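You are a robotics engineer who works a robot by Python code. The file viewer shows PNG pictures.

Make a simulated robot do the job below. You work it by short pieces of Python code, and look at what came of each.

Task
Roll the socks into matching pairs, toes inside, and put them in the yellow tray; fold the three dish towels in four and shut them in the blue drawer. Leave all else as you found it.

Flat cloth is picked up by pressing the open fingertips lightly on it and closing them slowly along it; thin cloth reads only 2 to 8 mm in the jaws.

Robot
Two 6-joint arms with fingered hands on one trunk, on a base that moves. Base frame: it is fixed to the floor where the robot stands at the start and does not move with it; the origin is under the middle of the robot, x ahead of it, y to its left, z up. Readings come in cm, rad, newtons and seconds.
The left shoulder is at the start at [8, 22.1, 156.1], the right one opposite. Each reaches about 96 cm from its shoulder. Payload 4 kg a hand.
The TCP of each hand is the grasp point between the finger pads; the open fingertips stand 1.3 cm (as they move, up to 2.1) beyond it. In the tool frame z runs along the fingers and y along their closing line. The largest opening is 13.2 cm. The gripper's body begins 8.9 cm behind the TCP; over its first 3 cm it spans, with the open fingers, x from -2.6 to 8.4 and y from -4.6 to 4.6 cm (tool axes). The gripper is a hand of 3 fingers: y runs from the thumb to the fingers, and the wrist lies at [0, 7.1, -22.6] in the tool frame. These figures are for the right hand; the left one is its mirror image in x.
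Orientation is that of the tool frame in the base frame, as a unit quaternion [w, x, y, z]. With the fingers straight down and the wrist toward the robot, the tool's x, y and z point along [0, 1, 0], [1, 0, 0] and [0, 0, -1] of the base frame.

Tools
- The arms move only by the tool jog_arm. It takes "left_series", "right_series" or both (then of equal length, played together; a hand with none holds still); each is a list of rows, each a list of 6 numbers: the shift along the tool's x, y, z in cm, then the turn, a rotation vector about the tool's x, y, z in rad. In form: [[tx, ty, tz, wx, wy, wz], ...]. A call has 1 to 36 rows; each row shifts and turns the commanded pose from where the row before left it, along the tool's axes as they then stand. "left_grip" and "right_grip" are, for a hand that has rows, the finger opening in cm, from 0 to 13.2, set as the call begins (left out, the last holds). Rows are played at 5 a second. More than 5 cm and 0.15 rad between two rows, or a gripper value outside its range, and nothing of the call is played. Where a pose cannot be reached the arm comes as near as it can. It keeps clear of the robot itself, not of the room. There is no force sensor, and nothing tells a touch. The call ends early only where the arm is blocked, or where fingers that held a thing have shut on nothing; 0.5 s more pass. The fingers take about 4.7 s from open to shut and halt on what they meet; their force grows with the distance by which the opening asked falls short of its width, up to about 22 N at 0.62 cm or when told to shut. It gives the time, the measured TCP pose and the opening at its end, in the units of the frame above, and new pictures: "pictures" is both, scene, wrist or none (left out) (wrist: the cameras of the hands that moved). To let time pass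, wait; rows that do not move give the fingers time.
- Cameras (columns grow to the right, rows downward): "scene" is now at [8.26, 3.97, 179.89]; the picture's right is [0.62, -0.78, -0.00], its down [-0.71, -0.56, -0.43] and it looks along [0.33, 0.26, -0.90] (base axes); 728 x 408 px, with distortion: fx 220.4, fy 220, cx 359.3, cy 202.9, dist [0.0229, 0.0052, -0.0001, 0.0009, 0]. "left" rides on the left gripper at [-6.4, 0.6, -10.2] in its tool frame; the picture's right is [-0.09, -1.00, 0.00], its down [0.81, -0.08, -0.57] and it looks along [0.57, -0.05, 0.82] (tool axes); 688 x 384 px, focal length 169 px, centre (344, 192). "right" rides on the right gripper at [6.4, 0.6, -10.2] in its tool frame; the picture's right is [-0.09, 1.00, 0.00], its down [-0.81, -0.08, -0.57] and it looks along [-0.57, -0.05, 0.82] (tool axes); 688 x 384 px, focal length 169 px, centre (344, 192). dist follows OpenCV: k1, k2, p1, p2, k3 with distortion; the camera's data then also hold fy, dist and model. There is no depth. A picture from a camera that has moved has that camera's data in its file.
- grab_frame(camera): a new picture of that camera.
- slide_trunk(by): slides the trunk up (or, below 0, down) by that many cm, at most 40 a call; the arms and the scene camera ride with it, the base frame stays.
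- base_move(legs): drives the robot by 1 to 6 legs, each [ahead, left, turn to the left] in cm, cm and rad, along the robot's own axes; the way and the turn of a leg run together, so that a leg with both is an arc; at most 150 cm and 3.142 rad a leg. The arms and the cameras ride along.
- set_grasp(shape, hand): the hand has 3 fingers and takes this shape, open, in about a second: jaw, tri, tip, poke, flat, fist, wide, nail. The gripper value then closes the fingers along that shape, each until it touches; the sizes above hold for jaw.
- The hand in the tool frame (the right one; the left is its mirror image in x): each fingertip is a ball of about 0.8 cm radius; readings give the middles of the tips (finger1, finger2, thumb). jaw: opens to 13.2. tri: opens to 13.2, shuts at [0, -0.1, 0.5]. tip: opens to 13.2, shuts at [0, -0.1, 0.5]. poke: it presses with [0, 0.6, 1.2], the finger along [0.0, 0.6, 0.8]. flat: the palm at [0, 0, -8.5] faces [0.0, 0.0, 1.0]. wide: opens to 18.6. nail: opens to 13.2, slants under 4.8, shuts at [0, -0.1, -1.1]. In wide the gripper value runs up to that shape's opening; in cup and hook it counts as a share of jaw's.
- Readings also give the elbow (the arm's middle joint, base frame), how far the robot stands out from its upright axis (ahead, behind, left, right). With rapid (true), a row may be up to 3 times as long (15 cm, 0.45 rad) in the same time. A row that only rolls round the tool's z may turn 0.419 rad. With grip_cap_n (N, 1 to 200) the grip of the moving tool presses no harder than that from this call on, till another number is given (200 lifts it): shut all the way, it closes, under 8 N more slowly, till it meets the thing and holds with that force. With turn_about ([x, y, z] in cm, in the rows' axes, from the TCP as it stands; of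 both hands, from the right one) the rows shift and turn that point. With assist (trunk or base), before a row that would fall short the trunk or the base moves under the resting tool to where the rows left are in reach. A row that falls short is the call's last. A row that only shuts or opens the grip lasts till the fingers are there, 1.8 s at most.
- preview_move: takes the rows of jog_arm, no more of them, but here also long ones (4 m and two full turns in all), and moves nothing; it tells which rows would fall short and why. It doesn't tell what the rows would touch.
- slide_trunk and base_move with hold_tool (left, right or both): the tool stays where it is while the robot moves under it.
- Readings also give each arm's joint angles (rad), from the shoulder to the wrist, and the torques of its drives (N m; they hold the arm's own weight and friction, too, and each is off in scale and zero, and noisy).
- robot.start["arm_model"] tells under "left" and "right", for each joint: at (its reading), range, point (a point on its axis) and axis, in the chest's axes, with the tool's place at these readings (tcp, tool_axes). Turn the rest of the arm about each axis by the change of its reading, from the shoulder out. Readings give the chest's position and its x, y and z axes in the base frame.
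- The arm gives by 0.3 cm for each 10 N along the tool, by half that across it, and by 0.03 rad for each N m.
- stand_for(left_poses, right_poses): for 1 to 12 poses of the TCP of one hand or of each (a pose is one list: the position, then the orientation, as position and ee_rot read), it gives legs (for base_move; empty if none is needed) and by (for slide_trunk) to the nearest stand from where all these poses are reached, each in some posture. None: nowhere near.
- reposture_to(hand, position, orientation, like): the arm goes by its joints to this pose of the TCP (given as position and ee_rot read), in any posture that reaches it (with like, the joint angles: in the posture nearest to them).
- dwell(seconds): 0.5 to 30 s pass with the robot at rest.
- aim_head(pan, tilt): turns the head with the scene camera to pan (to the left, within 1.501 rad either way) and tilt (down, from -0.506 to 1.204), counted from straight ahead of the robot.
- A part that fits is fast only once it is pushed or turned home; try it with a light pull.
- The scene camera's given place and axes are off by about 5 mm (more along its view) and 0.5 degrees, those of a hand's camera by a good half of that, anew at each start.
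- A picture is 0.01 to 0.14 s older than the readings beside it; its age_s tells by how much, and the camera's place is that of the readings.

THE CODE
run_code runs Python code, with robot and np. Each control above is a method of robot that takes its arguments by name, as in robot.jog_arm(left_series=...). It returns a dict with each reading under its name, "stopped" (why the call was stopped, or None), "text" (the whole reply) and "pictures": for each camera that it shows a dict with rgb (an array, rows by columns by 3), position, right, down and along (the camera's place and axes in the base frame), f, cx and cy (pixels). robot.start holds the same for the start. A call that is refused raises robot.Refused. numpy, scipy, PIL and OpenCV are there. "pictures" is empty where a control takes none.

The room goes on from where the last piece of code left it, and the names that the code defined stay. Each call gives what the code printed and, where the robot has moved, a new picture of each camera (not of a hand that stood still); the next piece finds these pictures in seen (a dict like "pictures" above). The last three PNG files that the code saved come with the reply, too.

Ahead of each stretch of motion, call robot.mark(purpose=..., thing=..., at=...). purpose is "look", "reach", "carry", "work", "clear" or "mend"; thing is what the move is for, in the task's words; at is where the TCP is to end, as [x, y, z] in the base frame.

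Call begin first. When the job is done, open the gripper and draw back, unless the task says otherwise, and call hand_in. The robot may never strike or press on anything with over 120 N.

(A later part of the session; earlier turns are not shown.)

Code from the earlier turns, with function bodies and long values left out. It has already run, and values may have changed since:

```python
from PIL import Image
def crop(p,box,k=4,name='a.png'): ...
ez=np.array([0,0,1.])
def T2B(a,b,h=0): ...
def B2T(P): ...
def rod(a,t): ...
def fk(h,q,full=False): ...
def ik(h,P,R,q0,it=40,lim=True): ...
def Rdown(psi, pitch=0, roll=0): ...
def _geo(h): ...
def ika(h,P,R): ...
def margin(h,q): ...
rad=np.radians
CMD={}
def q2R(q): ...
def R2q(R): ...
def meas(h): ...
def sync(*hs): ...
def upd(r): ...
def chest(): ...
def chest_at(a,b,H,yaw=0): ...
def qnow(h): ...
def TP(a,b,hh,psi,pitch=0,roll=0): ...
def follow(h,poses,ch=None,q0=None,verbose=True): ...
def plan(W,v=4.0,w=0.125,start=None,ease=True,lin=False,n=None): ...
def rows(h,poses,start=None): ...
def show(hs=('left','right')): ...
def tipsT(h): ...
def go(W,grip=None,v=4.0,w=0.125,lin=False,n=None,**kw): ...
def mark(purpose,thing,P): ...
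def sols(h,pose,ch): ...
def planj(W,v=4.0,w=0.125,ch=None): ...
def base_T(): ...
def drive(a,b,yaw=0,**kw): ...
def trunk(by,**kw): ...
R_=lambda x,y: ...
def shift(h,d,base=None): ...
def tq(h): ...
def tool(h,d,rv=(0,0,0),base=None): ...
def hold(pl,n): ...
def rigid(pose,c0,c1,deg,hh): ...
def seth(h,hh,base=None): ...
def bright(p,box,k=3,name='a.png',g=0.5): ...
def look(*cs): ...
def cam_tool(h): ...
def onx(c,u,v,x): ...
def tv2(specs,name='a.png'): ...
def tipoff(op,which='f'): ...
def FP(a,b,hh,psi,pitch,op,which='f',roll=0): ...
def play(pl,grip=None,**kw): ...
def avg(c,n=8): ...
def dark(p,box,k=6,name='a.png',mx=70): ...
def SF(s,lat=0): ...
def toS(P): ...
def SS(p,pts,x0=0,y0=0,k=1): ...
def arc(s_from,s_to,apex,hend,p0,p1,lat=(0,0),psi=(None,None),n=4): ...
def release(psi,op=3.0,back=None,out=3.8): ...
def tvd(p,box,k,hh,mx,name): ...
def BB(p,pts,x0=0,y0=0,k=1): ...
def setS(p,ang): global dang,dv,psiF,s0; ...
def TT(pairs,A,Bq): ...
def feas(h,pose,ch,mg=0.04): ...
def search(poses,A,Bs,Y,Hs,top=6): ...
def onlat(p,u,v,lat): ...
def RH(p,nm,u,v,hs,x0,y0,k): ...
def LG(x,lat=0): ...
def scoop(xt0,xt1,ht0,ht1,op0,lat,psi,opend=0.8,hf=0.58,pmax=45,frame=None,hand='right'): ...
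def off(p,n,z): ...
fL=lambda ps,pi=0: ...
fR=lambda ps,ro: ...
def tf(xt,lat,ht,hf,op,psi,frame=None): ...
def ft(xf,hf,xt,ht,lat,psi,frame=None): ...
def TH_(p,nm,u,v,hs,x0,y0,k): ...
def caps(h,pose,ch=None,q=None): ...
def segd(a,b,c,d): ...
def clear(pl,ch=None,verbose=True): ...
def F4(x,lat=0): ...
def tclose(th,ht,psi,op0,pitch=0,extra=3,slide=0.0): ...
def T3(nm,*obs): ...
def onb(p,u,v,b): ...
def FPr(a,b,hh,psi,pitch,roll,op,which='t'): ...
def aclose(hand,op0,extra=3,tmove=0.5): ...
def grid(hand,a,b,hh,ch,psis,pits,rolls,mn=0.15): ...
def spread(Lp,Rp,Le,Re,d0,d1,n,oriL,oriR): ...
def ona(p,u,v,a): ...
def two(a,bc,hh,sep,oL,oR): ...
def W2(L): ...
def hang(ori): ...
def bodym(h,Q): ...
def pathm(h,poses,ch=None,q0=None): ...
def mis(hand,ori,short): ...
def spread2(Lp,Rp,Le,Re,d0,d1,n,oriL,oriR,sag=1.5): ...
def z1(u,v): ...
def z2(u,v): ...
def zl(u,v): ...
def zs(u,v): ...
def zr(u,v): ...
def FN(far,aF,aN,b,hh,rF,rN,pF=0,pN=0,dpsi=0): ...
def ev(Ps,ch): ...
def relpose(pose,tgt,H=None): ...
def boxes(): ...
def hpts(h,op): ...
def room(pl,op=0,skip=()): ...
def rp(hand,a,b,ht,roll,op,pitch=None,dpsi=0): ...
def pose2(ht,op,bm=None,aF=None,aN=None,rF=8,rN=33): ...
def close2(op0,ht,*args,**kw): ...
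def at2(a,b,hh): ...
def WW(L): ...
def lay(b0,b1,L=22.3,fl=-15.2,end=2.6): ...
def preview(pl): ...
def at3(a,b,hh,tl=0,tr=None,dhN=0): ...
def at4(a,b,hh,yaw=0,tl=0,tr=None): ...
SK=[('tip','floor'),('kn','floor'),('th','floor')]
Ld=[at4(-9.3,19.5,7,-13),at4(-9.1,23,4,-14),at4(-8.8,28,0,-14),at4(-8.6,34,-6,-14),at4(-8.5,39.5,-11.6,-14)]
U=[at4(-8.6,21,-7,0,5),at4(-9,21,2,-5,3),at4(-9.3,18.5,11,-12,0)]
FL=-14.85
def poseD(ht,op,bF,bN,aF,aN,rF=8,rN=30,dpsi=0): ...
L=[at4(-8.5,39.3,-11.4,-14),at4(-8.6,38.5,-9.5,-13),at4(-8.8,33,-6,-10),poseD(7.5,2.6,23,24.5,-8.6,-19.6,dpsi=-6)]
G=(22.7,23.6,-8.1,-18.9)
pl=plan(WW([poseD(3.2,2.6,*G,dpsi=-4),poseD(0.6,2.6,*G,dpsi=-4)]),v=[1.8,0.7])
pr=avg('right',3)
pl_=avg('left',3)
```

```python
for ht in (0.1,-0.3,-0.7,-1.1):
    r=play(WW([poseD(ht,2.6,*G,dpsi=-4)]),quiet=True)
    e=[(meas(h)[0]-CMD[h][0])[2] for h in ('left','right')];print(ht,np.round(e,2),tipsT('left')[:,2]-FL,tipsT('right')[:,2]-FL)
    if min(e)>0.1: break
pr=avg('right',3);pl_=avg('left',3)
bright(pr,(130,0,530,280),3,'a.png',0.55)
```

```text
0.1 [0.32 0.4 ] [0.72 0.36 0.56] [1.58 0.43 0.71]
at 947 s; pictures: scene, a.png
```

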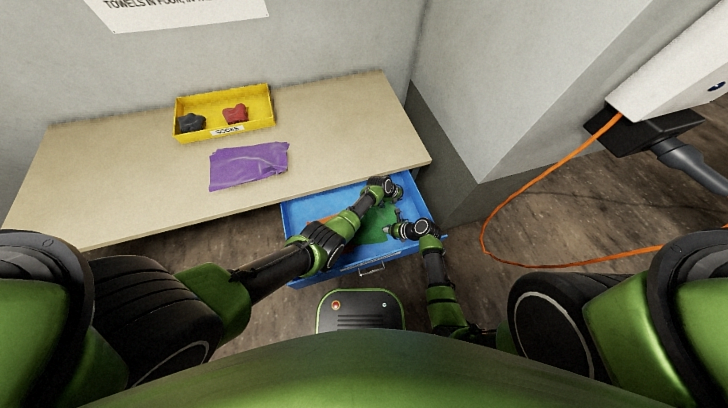

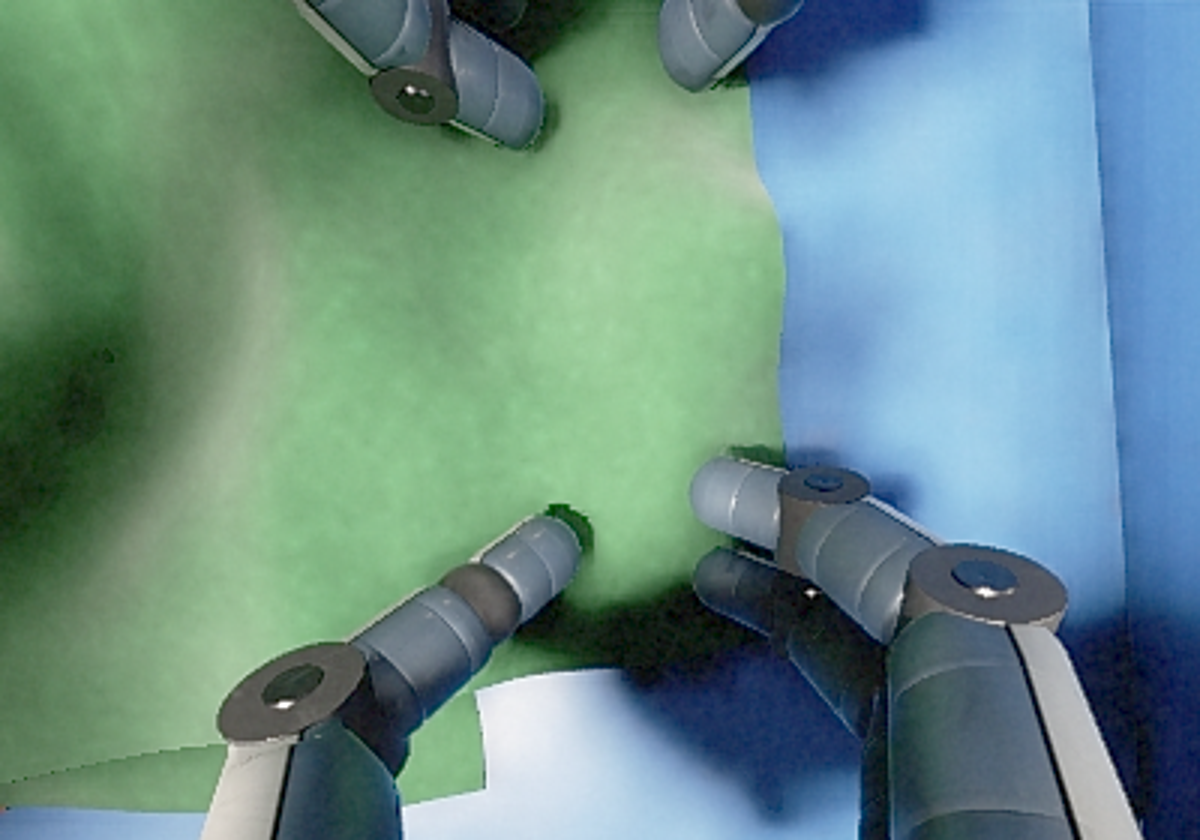

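```python
def closeD(op0,ht,G,**kw):
    N=int(np.ceil(op0/0.56));S=[poseD(ht,max(0,op0-0.56*k),*G,**kw) for k in range(1,N+1)];S+=[S[-1]]*3
    return WW(S)
r=play(closeD(2.6,0.15,G,dpsi=-4),grip={'left':0,'right':0},grip_cap_n=14)
p0=avg('right',2);bright(p0,(150,0,550,280),3,'b.png',0.55)
r=go({h:[shift(h,[0,0.3,1.6]),shift(h,[0,2.5,8])] for h in ('left','right')},v=[0.6,1.6])
pr=avg('right',3);pl_=avg('left',3)
bright(pr,(130,0,530,280),3,'a.png',0.55);bright(pl_,(130,40,530,320),3,'c.png',0.55)
```

```text
left T [ -8.13  22.5  -13.84] err [ 0.01 -0.24  0.3 ] rot 0.007 open 0.0 tips h [-14.23 -14.45 -14.31]
right T [-19.21  23.51 -13.74] err [-0.08 -0.08  0.25] rot 0.002 open 0.0 tips h [-13.53 -14.33 -14.08]
left T [-8.09 25.25 -6.19] err [ 0.08 -0.   -0.05] rot 0.004 open 0.0 tips h [-6.6  -6.8  -6.67]
right T [-19.34  26.06  -6.13] err [-0.2  -0.03 -0.14] rot 0.007 open 0.0 tips h [-6.04 -6.91 -6.36]
at 952 s; pictures: scene, right, left, b.png, a.png, c.png
```

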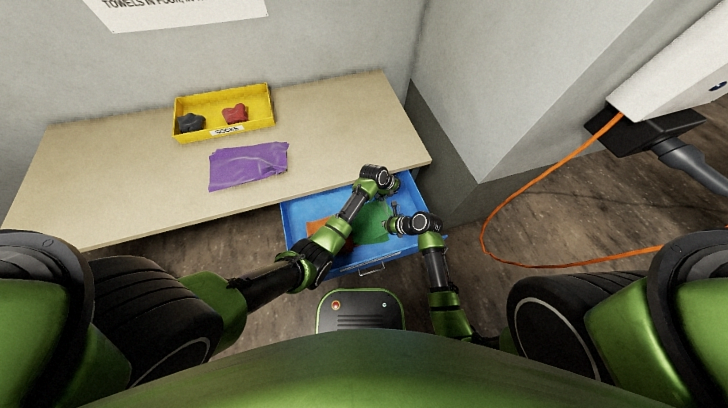

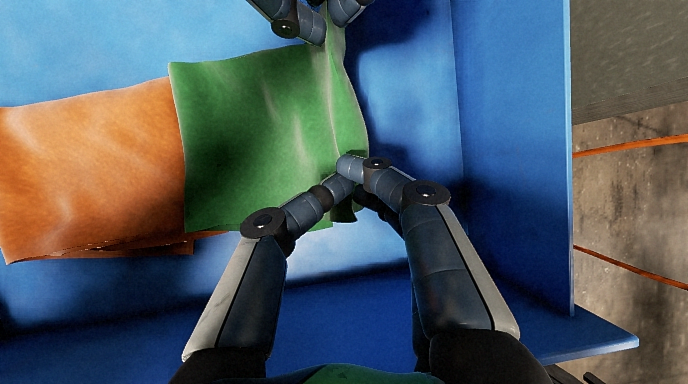

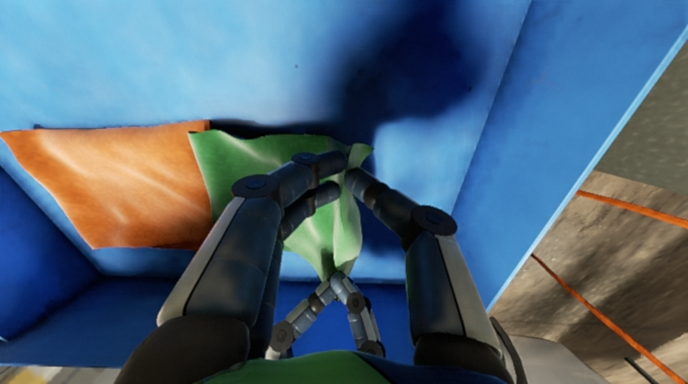

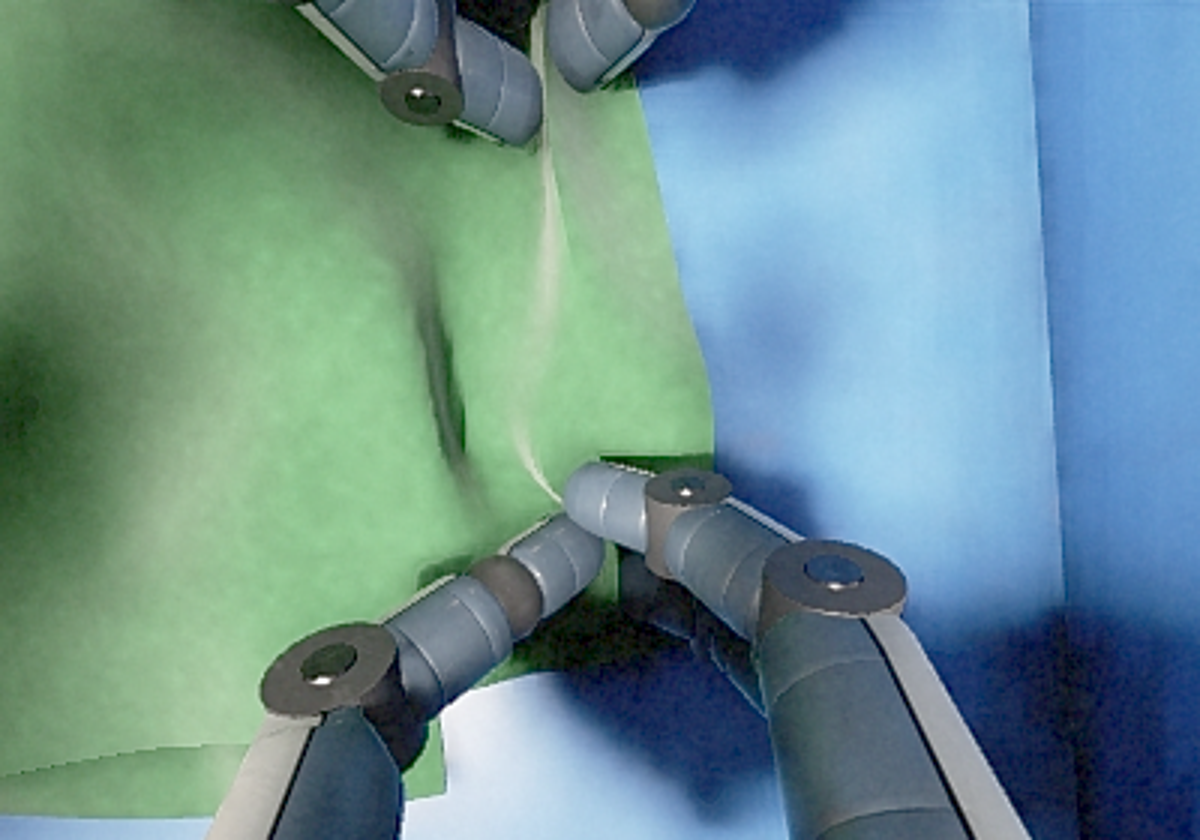

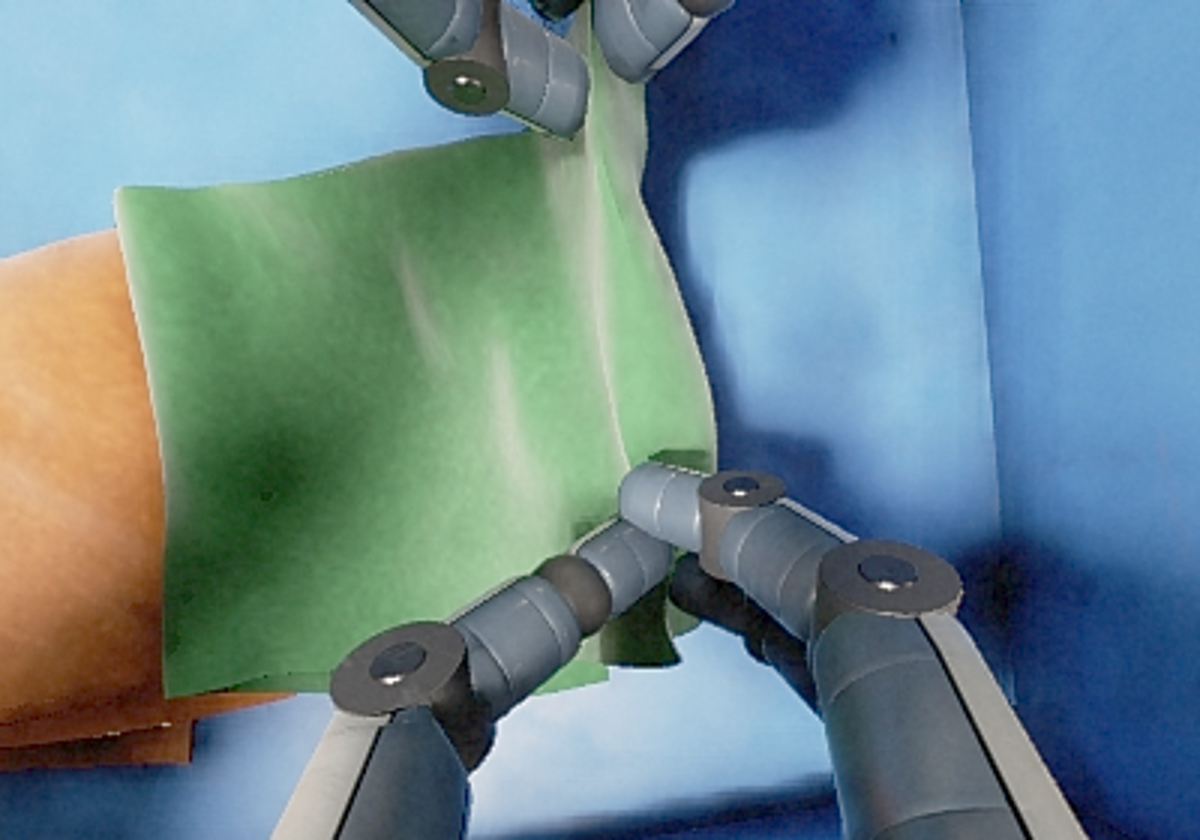

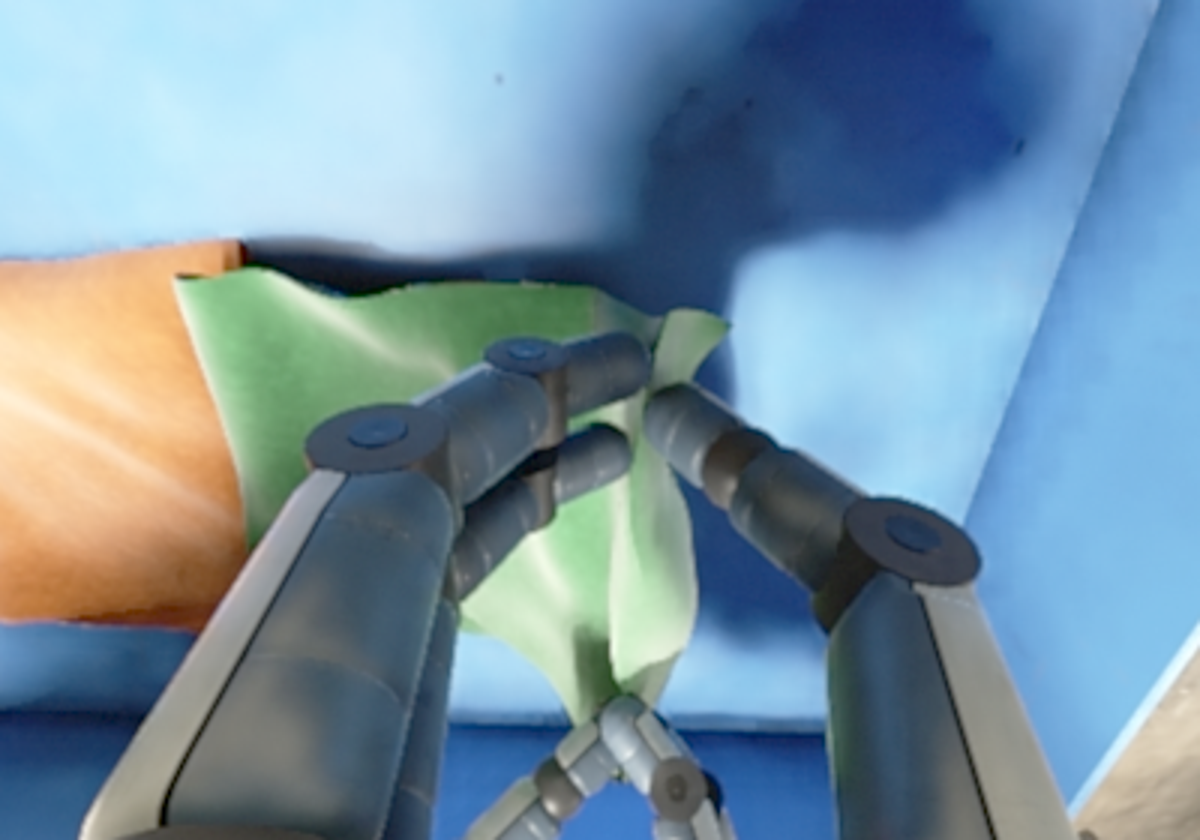

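```python
ORI={h:CMD[h][1] for h in CMD};OFF={h:B2T(CMD[h][0])-B2T(CMD['left'][0]) for h in CMD};print(OFF)
# square the pair with the drawer
Q=rod(ez,rad(4));ORI={h:Q@ORI[h] for h in ORI};OFF['right']=np.array([-11.1,0,0.1])
U=[at2(-8.6,31,1),at2(-9,37,8),at2(-9,39,13)]
pl=plan(WW(U),v=2.2);print(pathm('left',pl['left']),pathm('right',pl['right']));clear(pl)
for H in (150,146,142,138):
    ch=chest_at(base_T()[0],base_T()[1],H,-0.3)
    print(H,[tuple(round(float(x),2) for x in ev([at2(-8.6,b,hh)],ch)) for b,hh in ((39,27),(30,19),(21,11),(13,4),(22,1),(30,-6),(33,-12.5))])
```

```text
{'left': array([0., 0., 0.]), 'right': array([-10.97,   0.87,   0.16])}
(0.33, 11.0, 0.1) (0.18, 3.9, 0.07)
clearance (np.float64(2.7), 0, 'body', 'cam')
150 [(0.19, 2.8), (0.35, 2.8), (0.26, 2.8), (-9.0, -9.0), (0.29, 2.8), (0.31, 2.8), (-9.0, -9.0)]
146 [(0.12, 2.8), (0.26, 2.8), (0.27, 2.8), (0.14, 2.8), (0.28, 2.8), (0.43, 2.8), (0.26, 2.8)]
142 [(0.07, 2.8), (0.18, 2.8), (0.27, 2.8), (0.27, 2.8), (0.28, 2.8), (0.45, 2.8), (0.46, 2.8)]
138 [(0.02, 2.8), (0.11, 2.8), (0.18, 2.8), (0.19, 2.8), (0.28, 2.8), (0.46, 2.8), (0.5, 2.8)]
at 952 s; pictures: none, as the robot has not moved
```

```python
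mark('mend','green dish towel',at2(-8.6,33,-12.5)['left'])
r=play(plan(WW([at2(-8.4,31,-1.5)]),v=2.2),quiet=True)
trunk(8)
pl=plan(WW([at2(-9,36,14),at2(-9,39,27.5)]),v=2.4);print(pathm('left',pl['left']),pathm('right',pl['right']));clear(pl)
r=play(pl)
pr=avg('right',3);pl_=avg('left',3);ps=avg('scene',5)
bright(pr,(200,0,500,280),3,'a.png',0.55);bright(pl_,(200,60,500,330),3,'c.png',0.55);bright(ps,(290,130,430,280),7,'b.png',0.6)
```

```text
chest [-0.39, 46.09, 144.11]
(0.16, 10.8, 0.09) (0.07, 2.9, 0.08)
clearance (np.float64(2.8), 10, 'body', 'cam')
left T [-9.06 39.01 27.55] err [-0.05  0.02  0.05] rot 0.003 open 0.0 tips h [27.15 26.94 27.14]
right T [-20.14  39.07  27.6 ] err [-0.03  0.08  0.  ] rot 0.003 open 0.0 tips h [27.7  26.82 27.37]
at 962 s; pictures: scene, right, left, a.png, c.png, b.png
```

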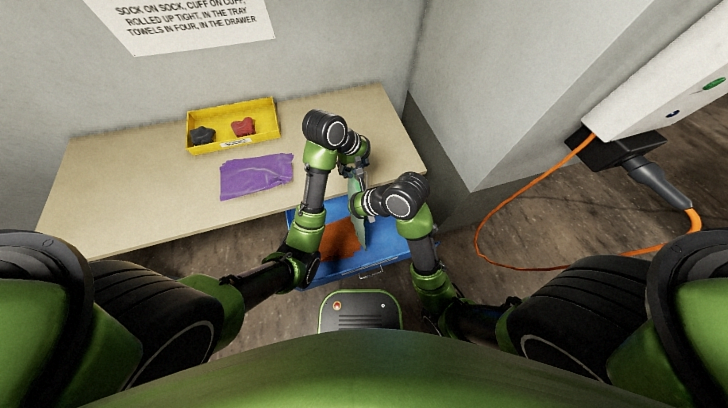

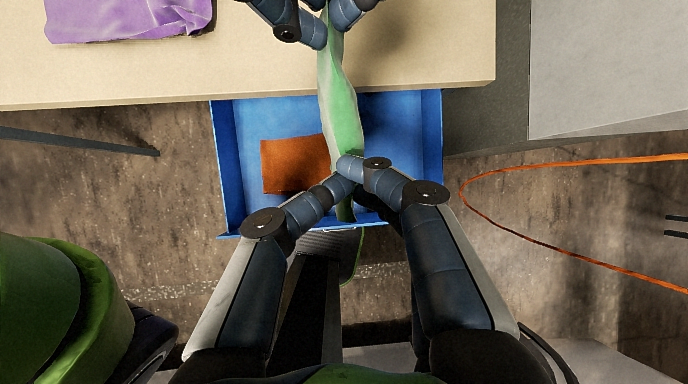

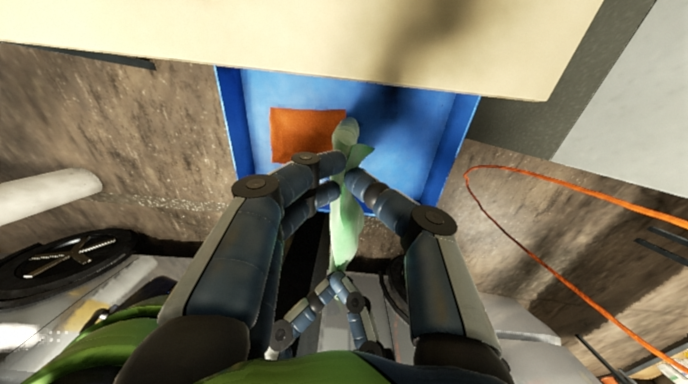

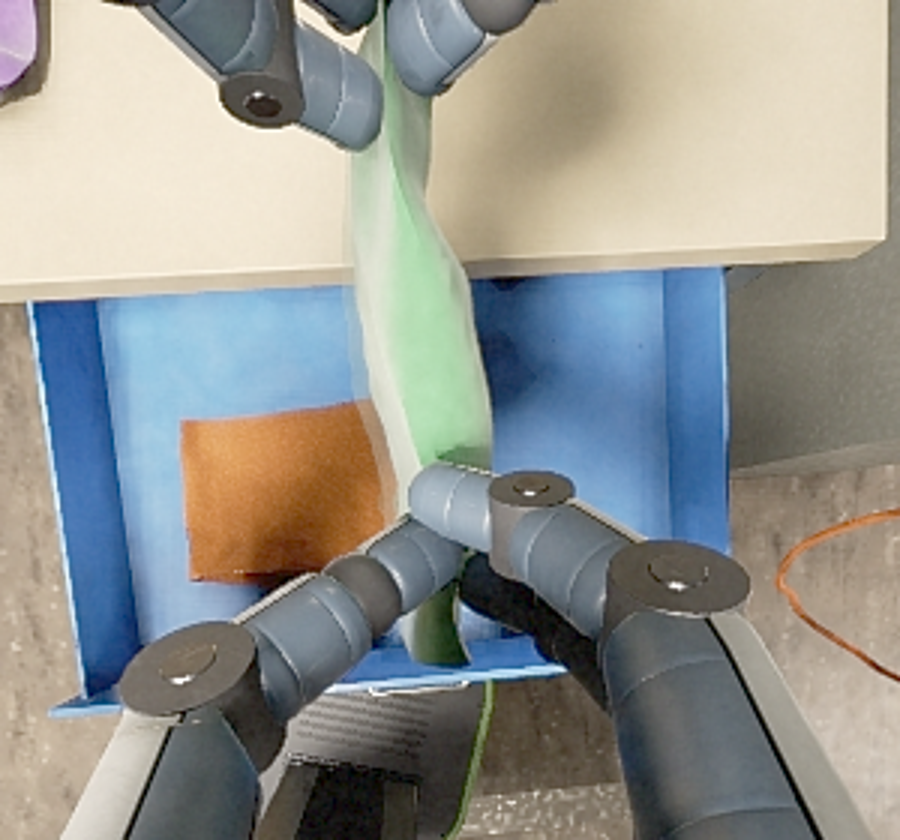

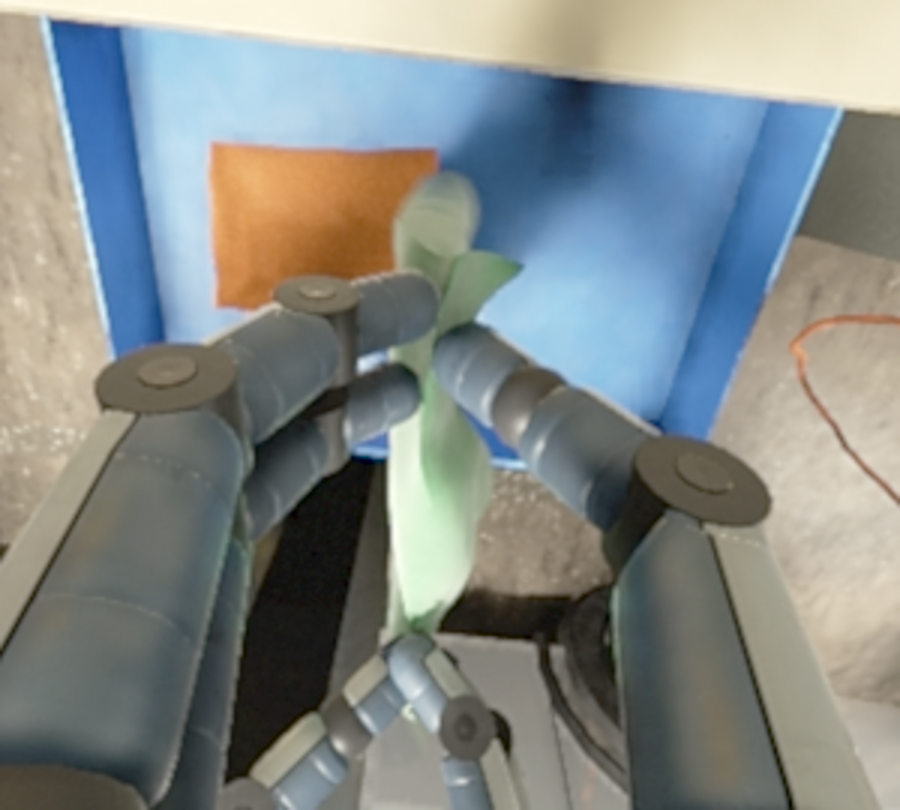

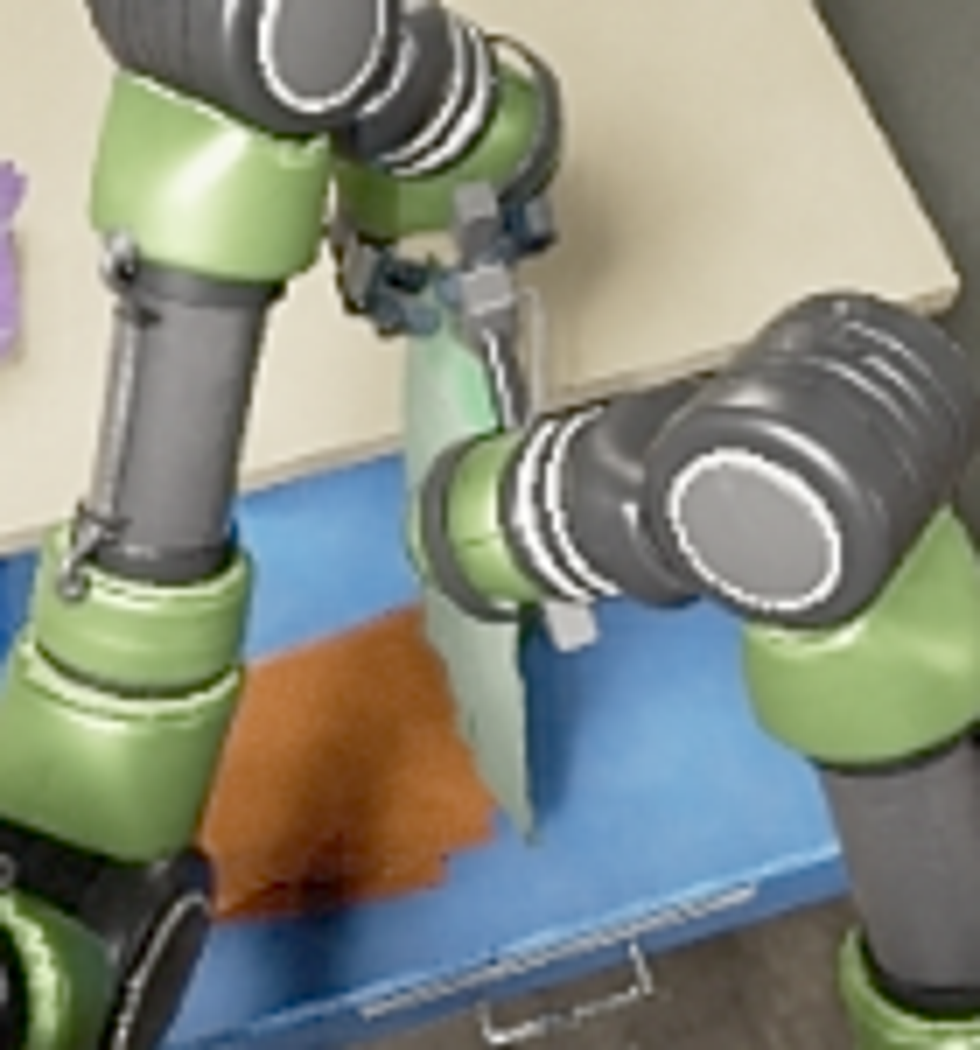

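```python
import linecache
print({h:B2T(CMD[h][0]).round(1) for h in CMD})
```

```text
{'left': array([-9. , 39. , 27.5]), 'right': array([-20.1,  39. ,  27.6])}
at 962 s; pictures: none, as the robot has not moved
```

```python
p=avg('scene',6)
Image.fromarray((255*(p['rgb']/255.)**0.7).astype(np.uint8)).resize((1456,816),Image.LANCZOS).save('a.png')
pl_=avg('left',4);pr_=avg('right',4)
W_=Image.new('RGB',(1376,384));W_.paste(Image.fromarray(pl_['rgb']),(0,0));W_.paste(Image.fromarray(pr_['rgb']),(688,0));W_.save('b.png')
```

```text
at 962 s; pictures: a.png, b.png
```

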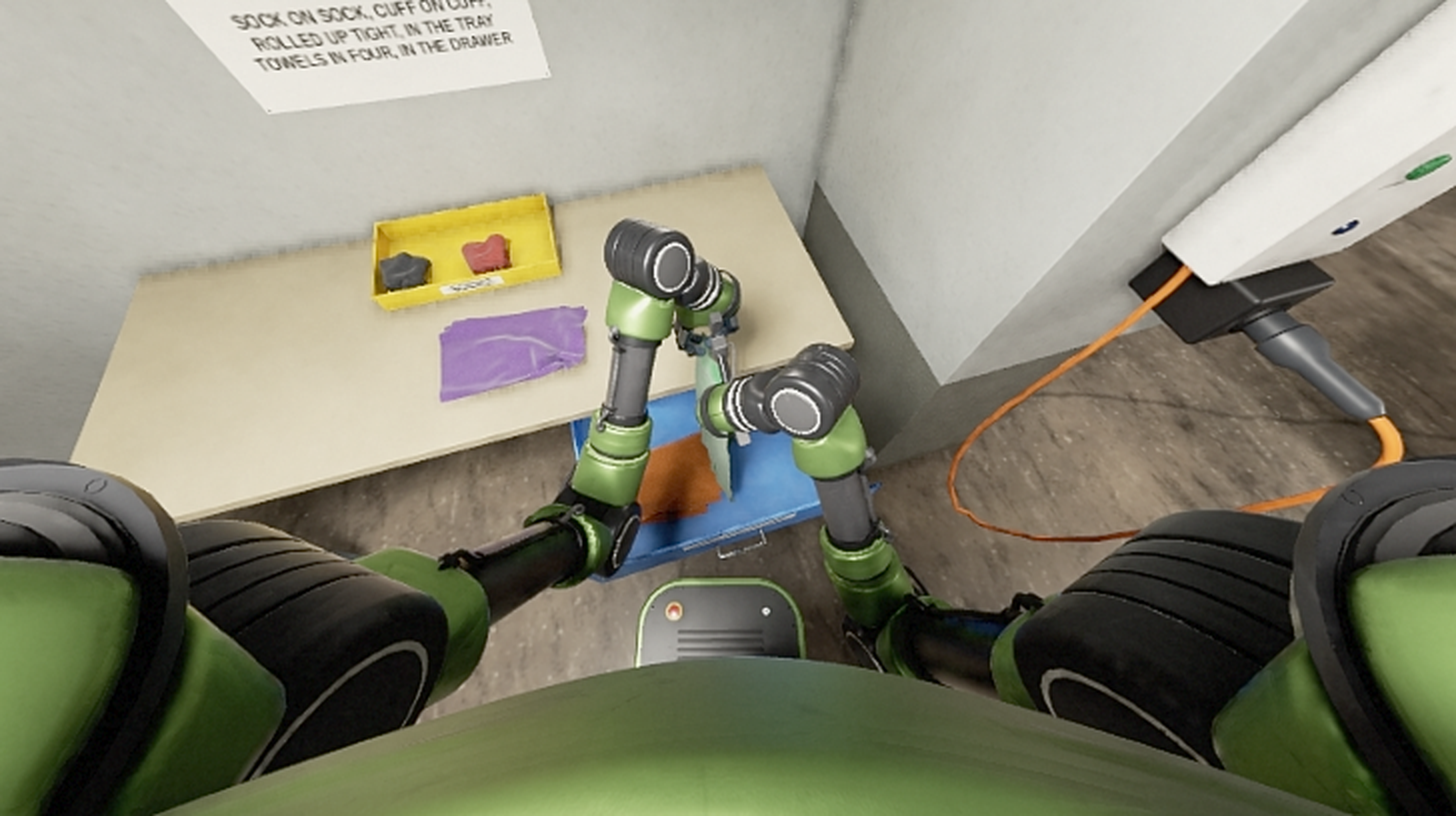

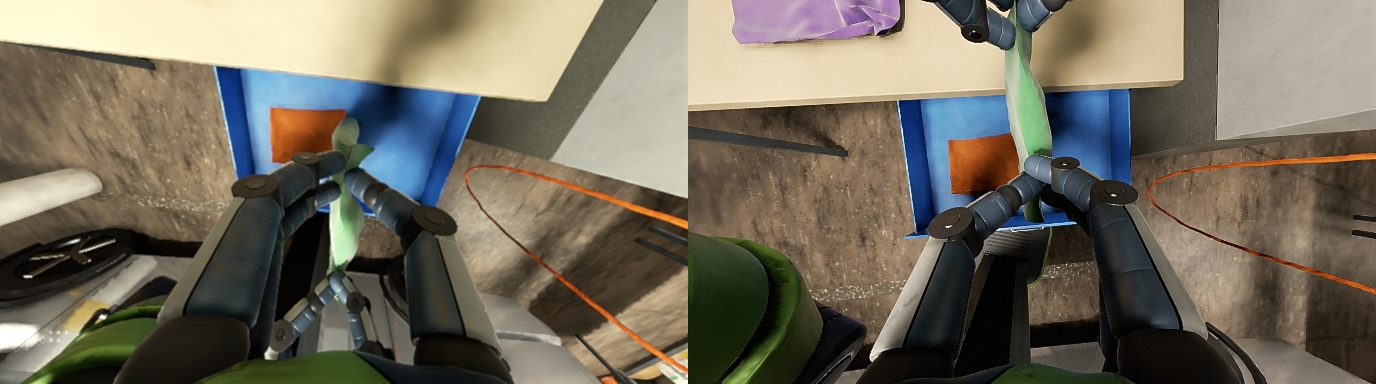

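```python
A=-8.6
W=[at2(A,39,25.7),at2(A,35.5,23),at2(A,30.5,19.3),at2(A,22,11.5),at2(A,14.5,4.5)]
pl=plan(WW(W),v=2.2)
print(len(pl['left']),room(pl,0,skip=SK),clear(pl))
mark('mend','green dish towel',W[-1]['left'])
r=play(pl)
p=avg('scene',6);pl_=avg('left',4);pr_=avg('right',4)
bright(p,(260,150,460,310),6,'a.png',0.7)
W_=Image.new('RGB',(1376,384));W_.paste(Image.fromarray(pl_['rgb']),(0,0));W_.paste(Image.fromarray(pr_['rgb']),(688,0));W_.save('b.png')
tv2([(p,(-35,5,5,70),12,-15,0.7),(pl_,(-35,5,5,70),12,-15,0.7)],'c.png')
```

```text
clearance (np.float64(2.8), 16, 'body', 'cam')
17 [('left', (8.1, 16, 'tip', 'top')), ('right', (8.1, 16, 'tip', 'sideR'))] (np.float64(2.8), 16, 'body', 'cam')
left T [-8.59 14.51  4.48] err [ 0.01  0.01 -0.02] rot 0.006 open 0.0 tips h [4.08 3.87 4.07]
right T [-19.64  14.55   4.72] err [0.07 0.04 0.12] rot 0.006 open 0.0 tips h [4.83 3.94 4.5 ]
at 966 s; pictures: scene, right, left, a.png, b.png, c.png
```

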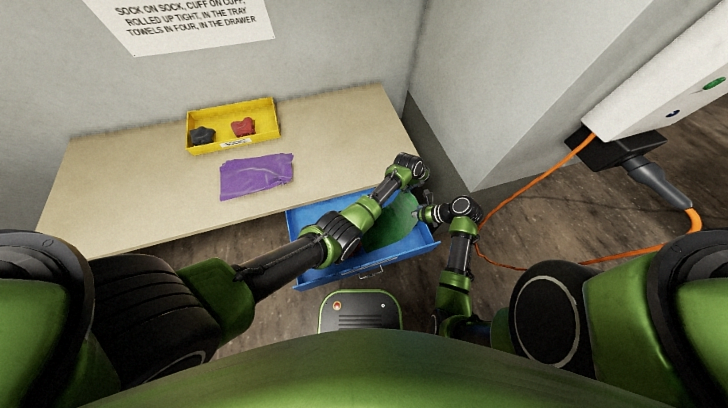

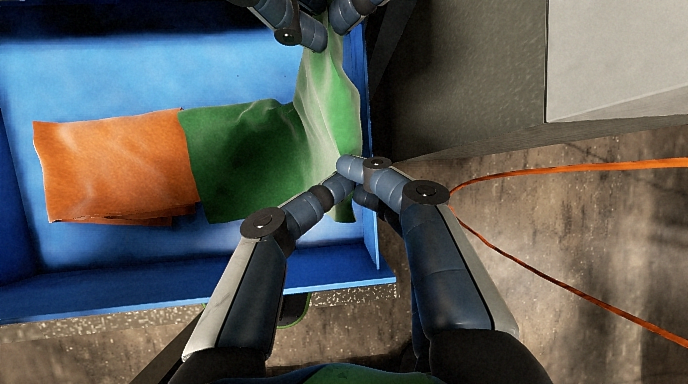

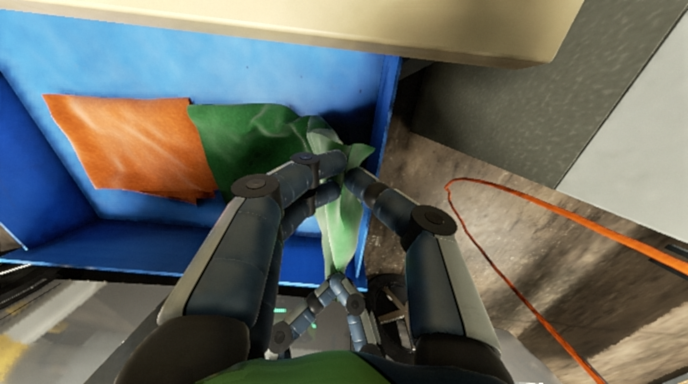

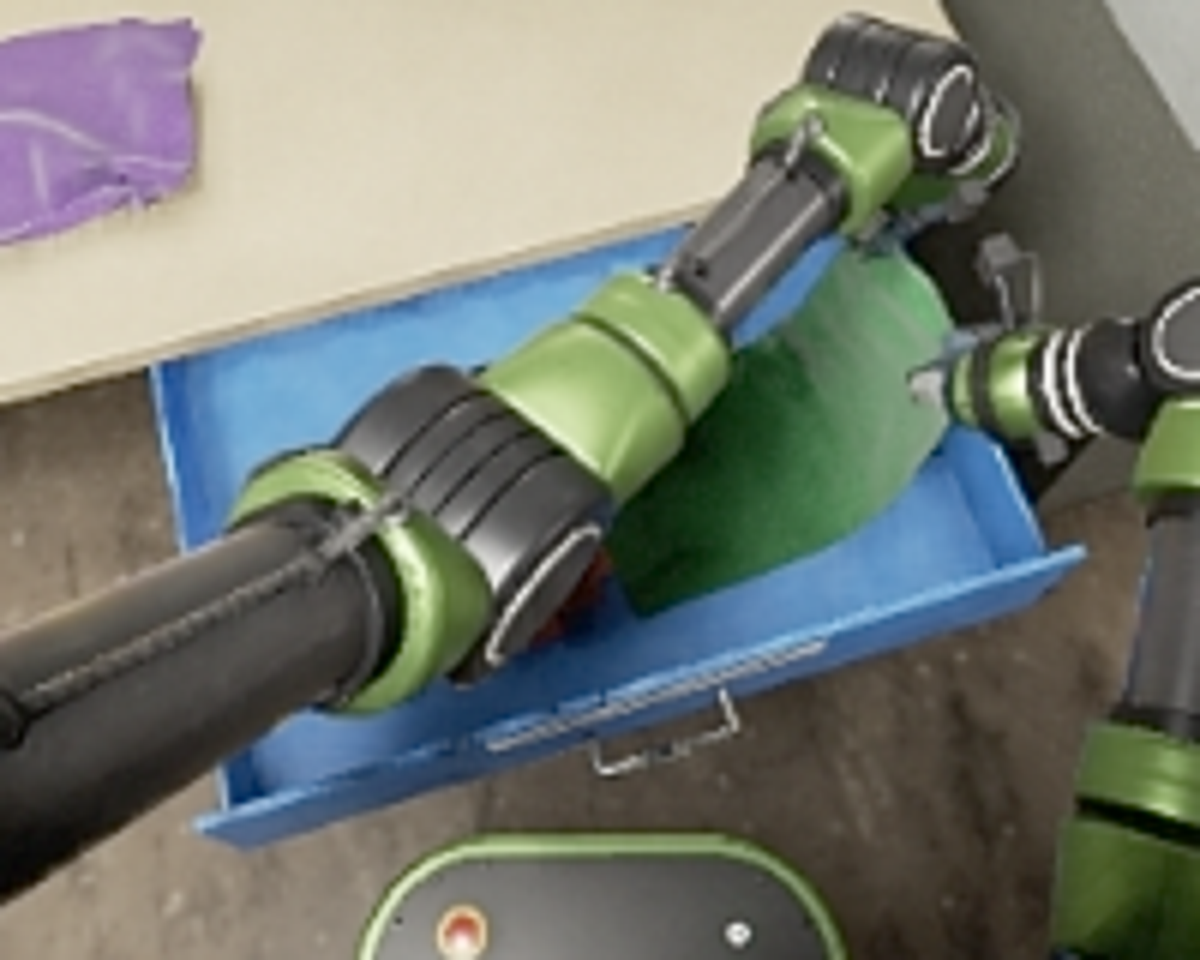

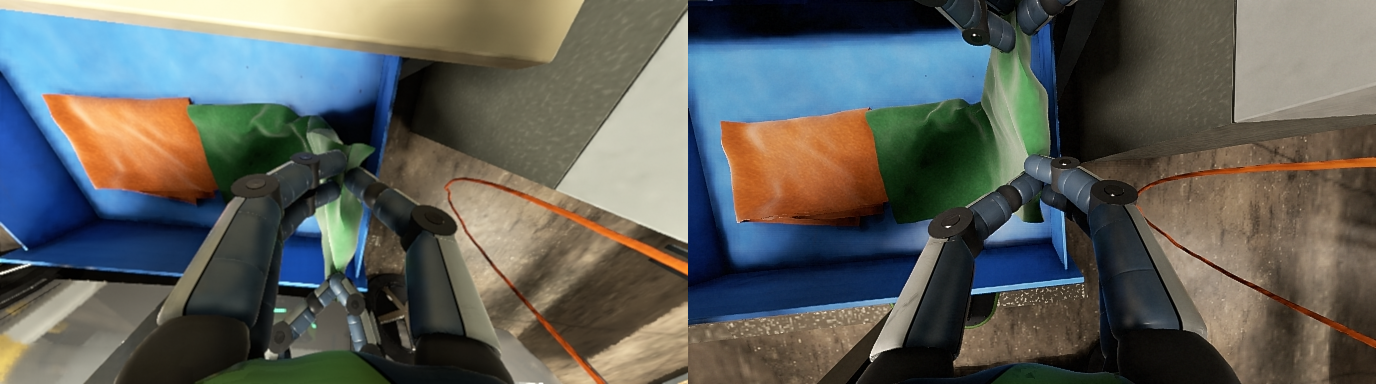

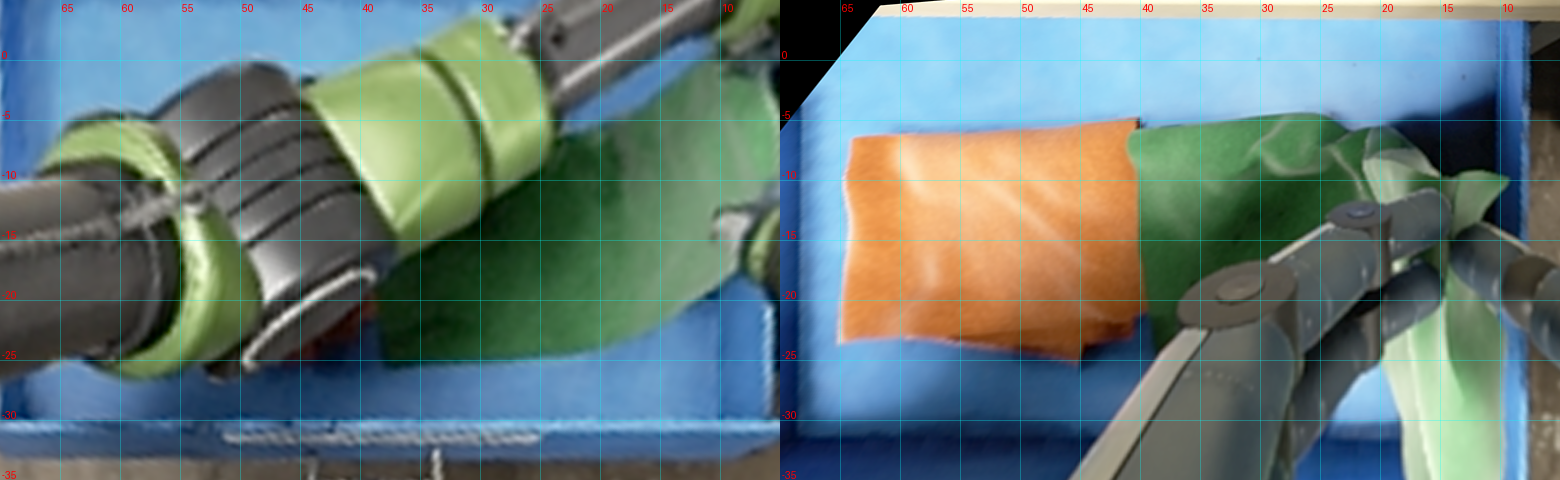

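```python
tv2([(pr_,(-32,2,5,50),26,-14.8,0.7)],'a.png')
tv2([(pl_,(-32,2,5,50),26,-14.8,0.7)],'c.png')
bright(pr_,(150,0,420,260),4,'b.png',0.7)
```

```text
at 966 s; pictures: a.png, c.png, b.png
```

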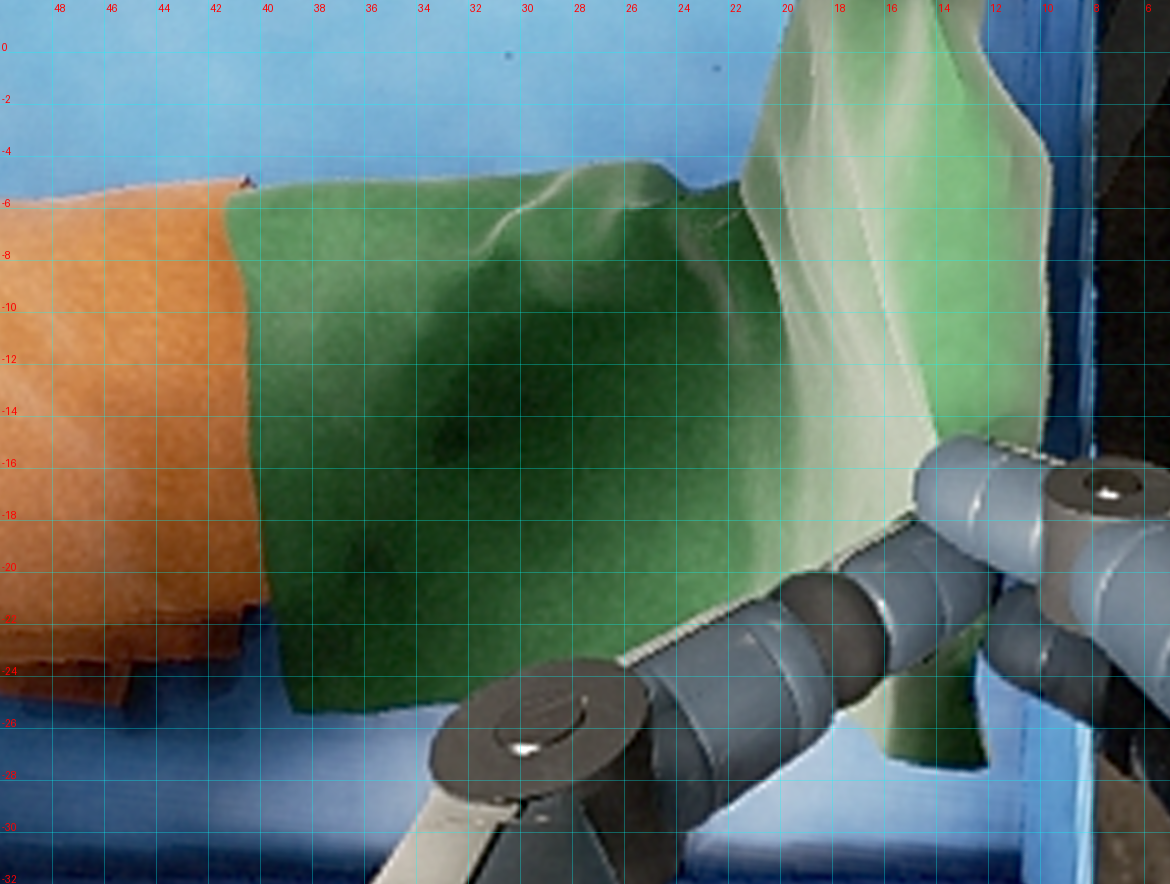

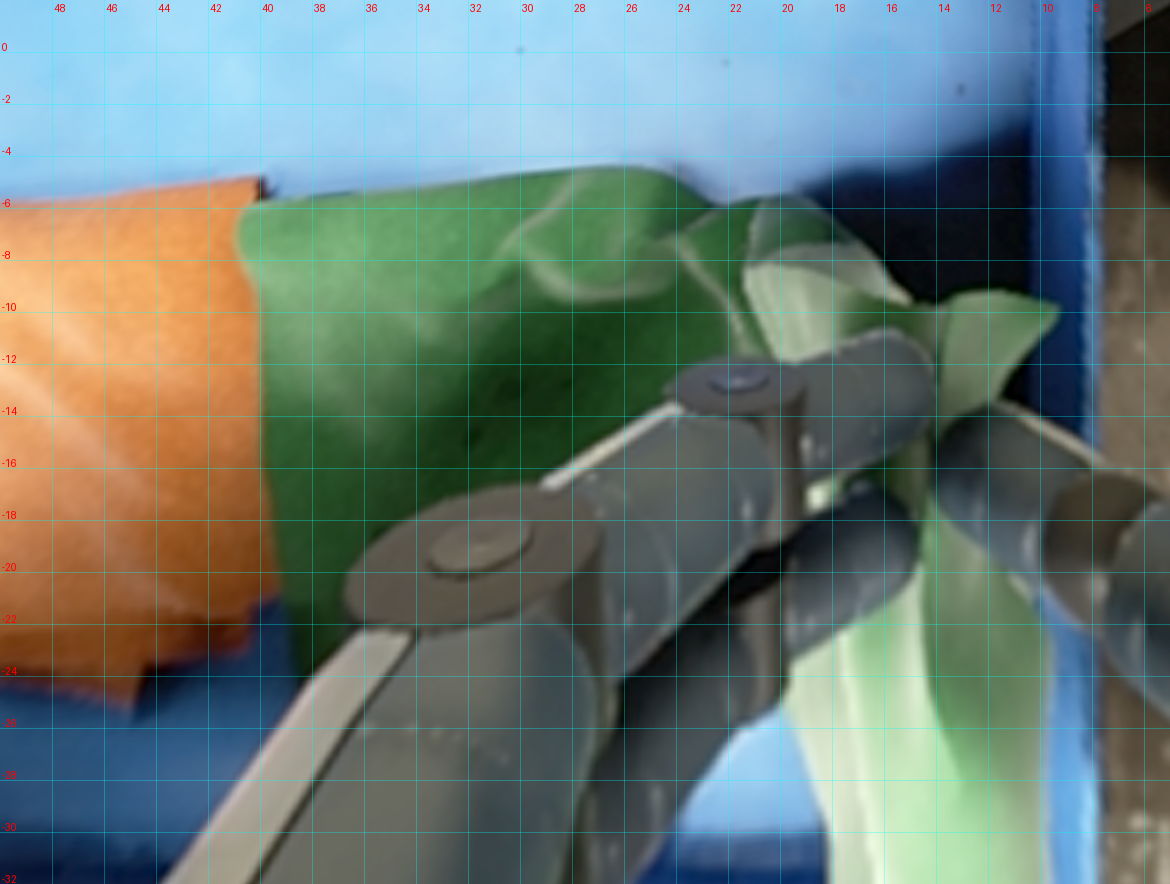

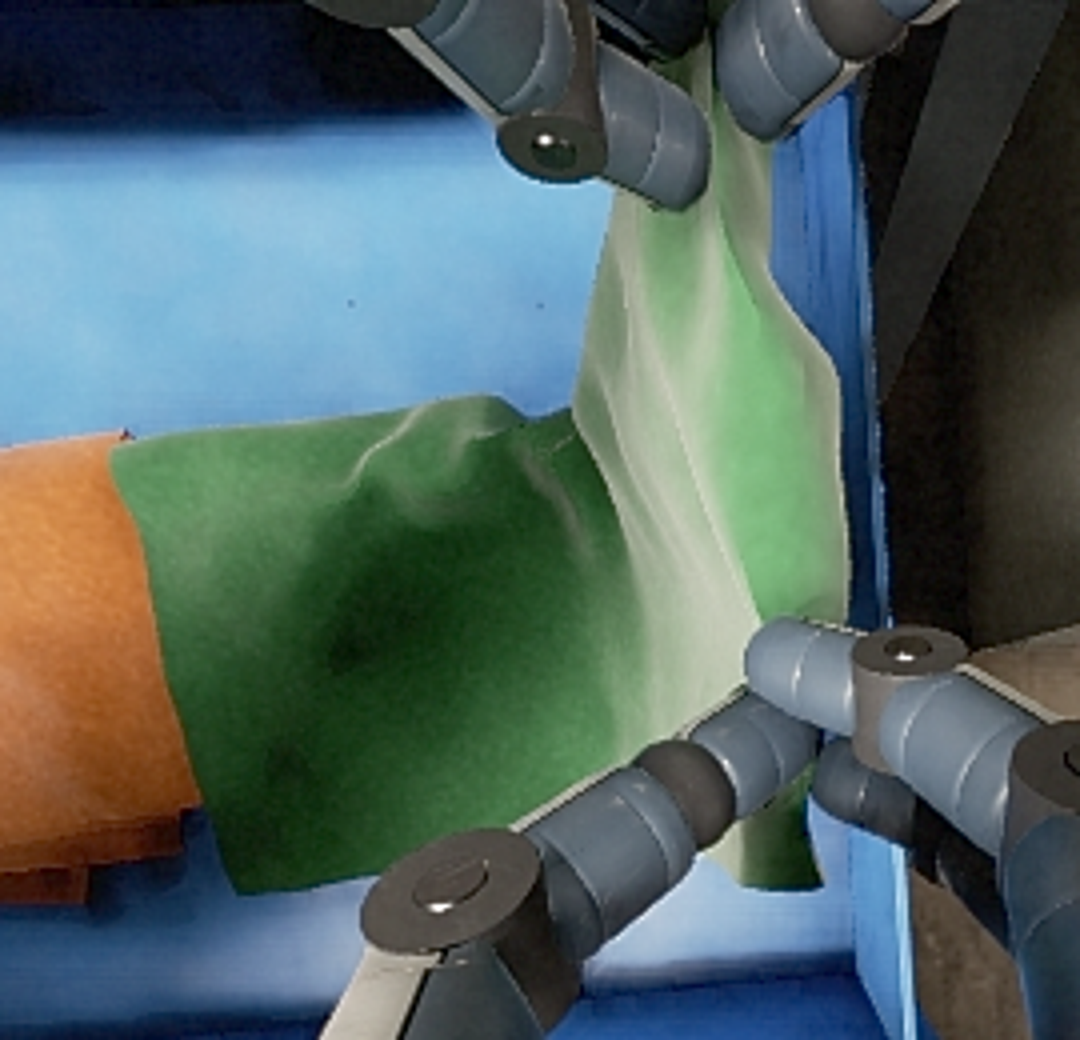

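```python
W=[at4(-8.7,19.8,4.0,0,-2),at4(-8.9,27,2.2,1,-6),at4(-9.0,32.8,-1.8,2,-10),at4(-9.1,36.3,-7.0,3,-14)]
pl=plan(WW(W),v=2.2)
print(len(pl['left']),room(pl,0,skip=SK),clear(pl),preview(pl))
for h in W[-1]: print(h,B2T(W[-1][h][0]))
print(ev([W[-1],at4(-9.1,37.5,-12.3,3,-16)],chest()))
```

```text
clearance (np.float64(2.8), 12, 'body', 'cam')
13 [('left', (3.8, 12, 'cam', 'top')), ('right', (4.7, 12, 'body', 'panel'))] (np.float64(2.8), 12, 'body', 'cam') True
left [-9.11 36.59 -7.  ]
right [-20.19  36.01  -6.9 ]
(np.float64(0.48801632072800327), np.float64(2.8))
at 966 s; pictures: scene
```

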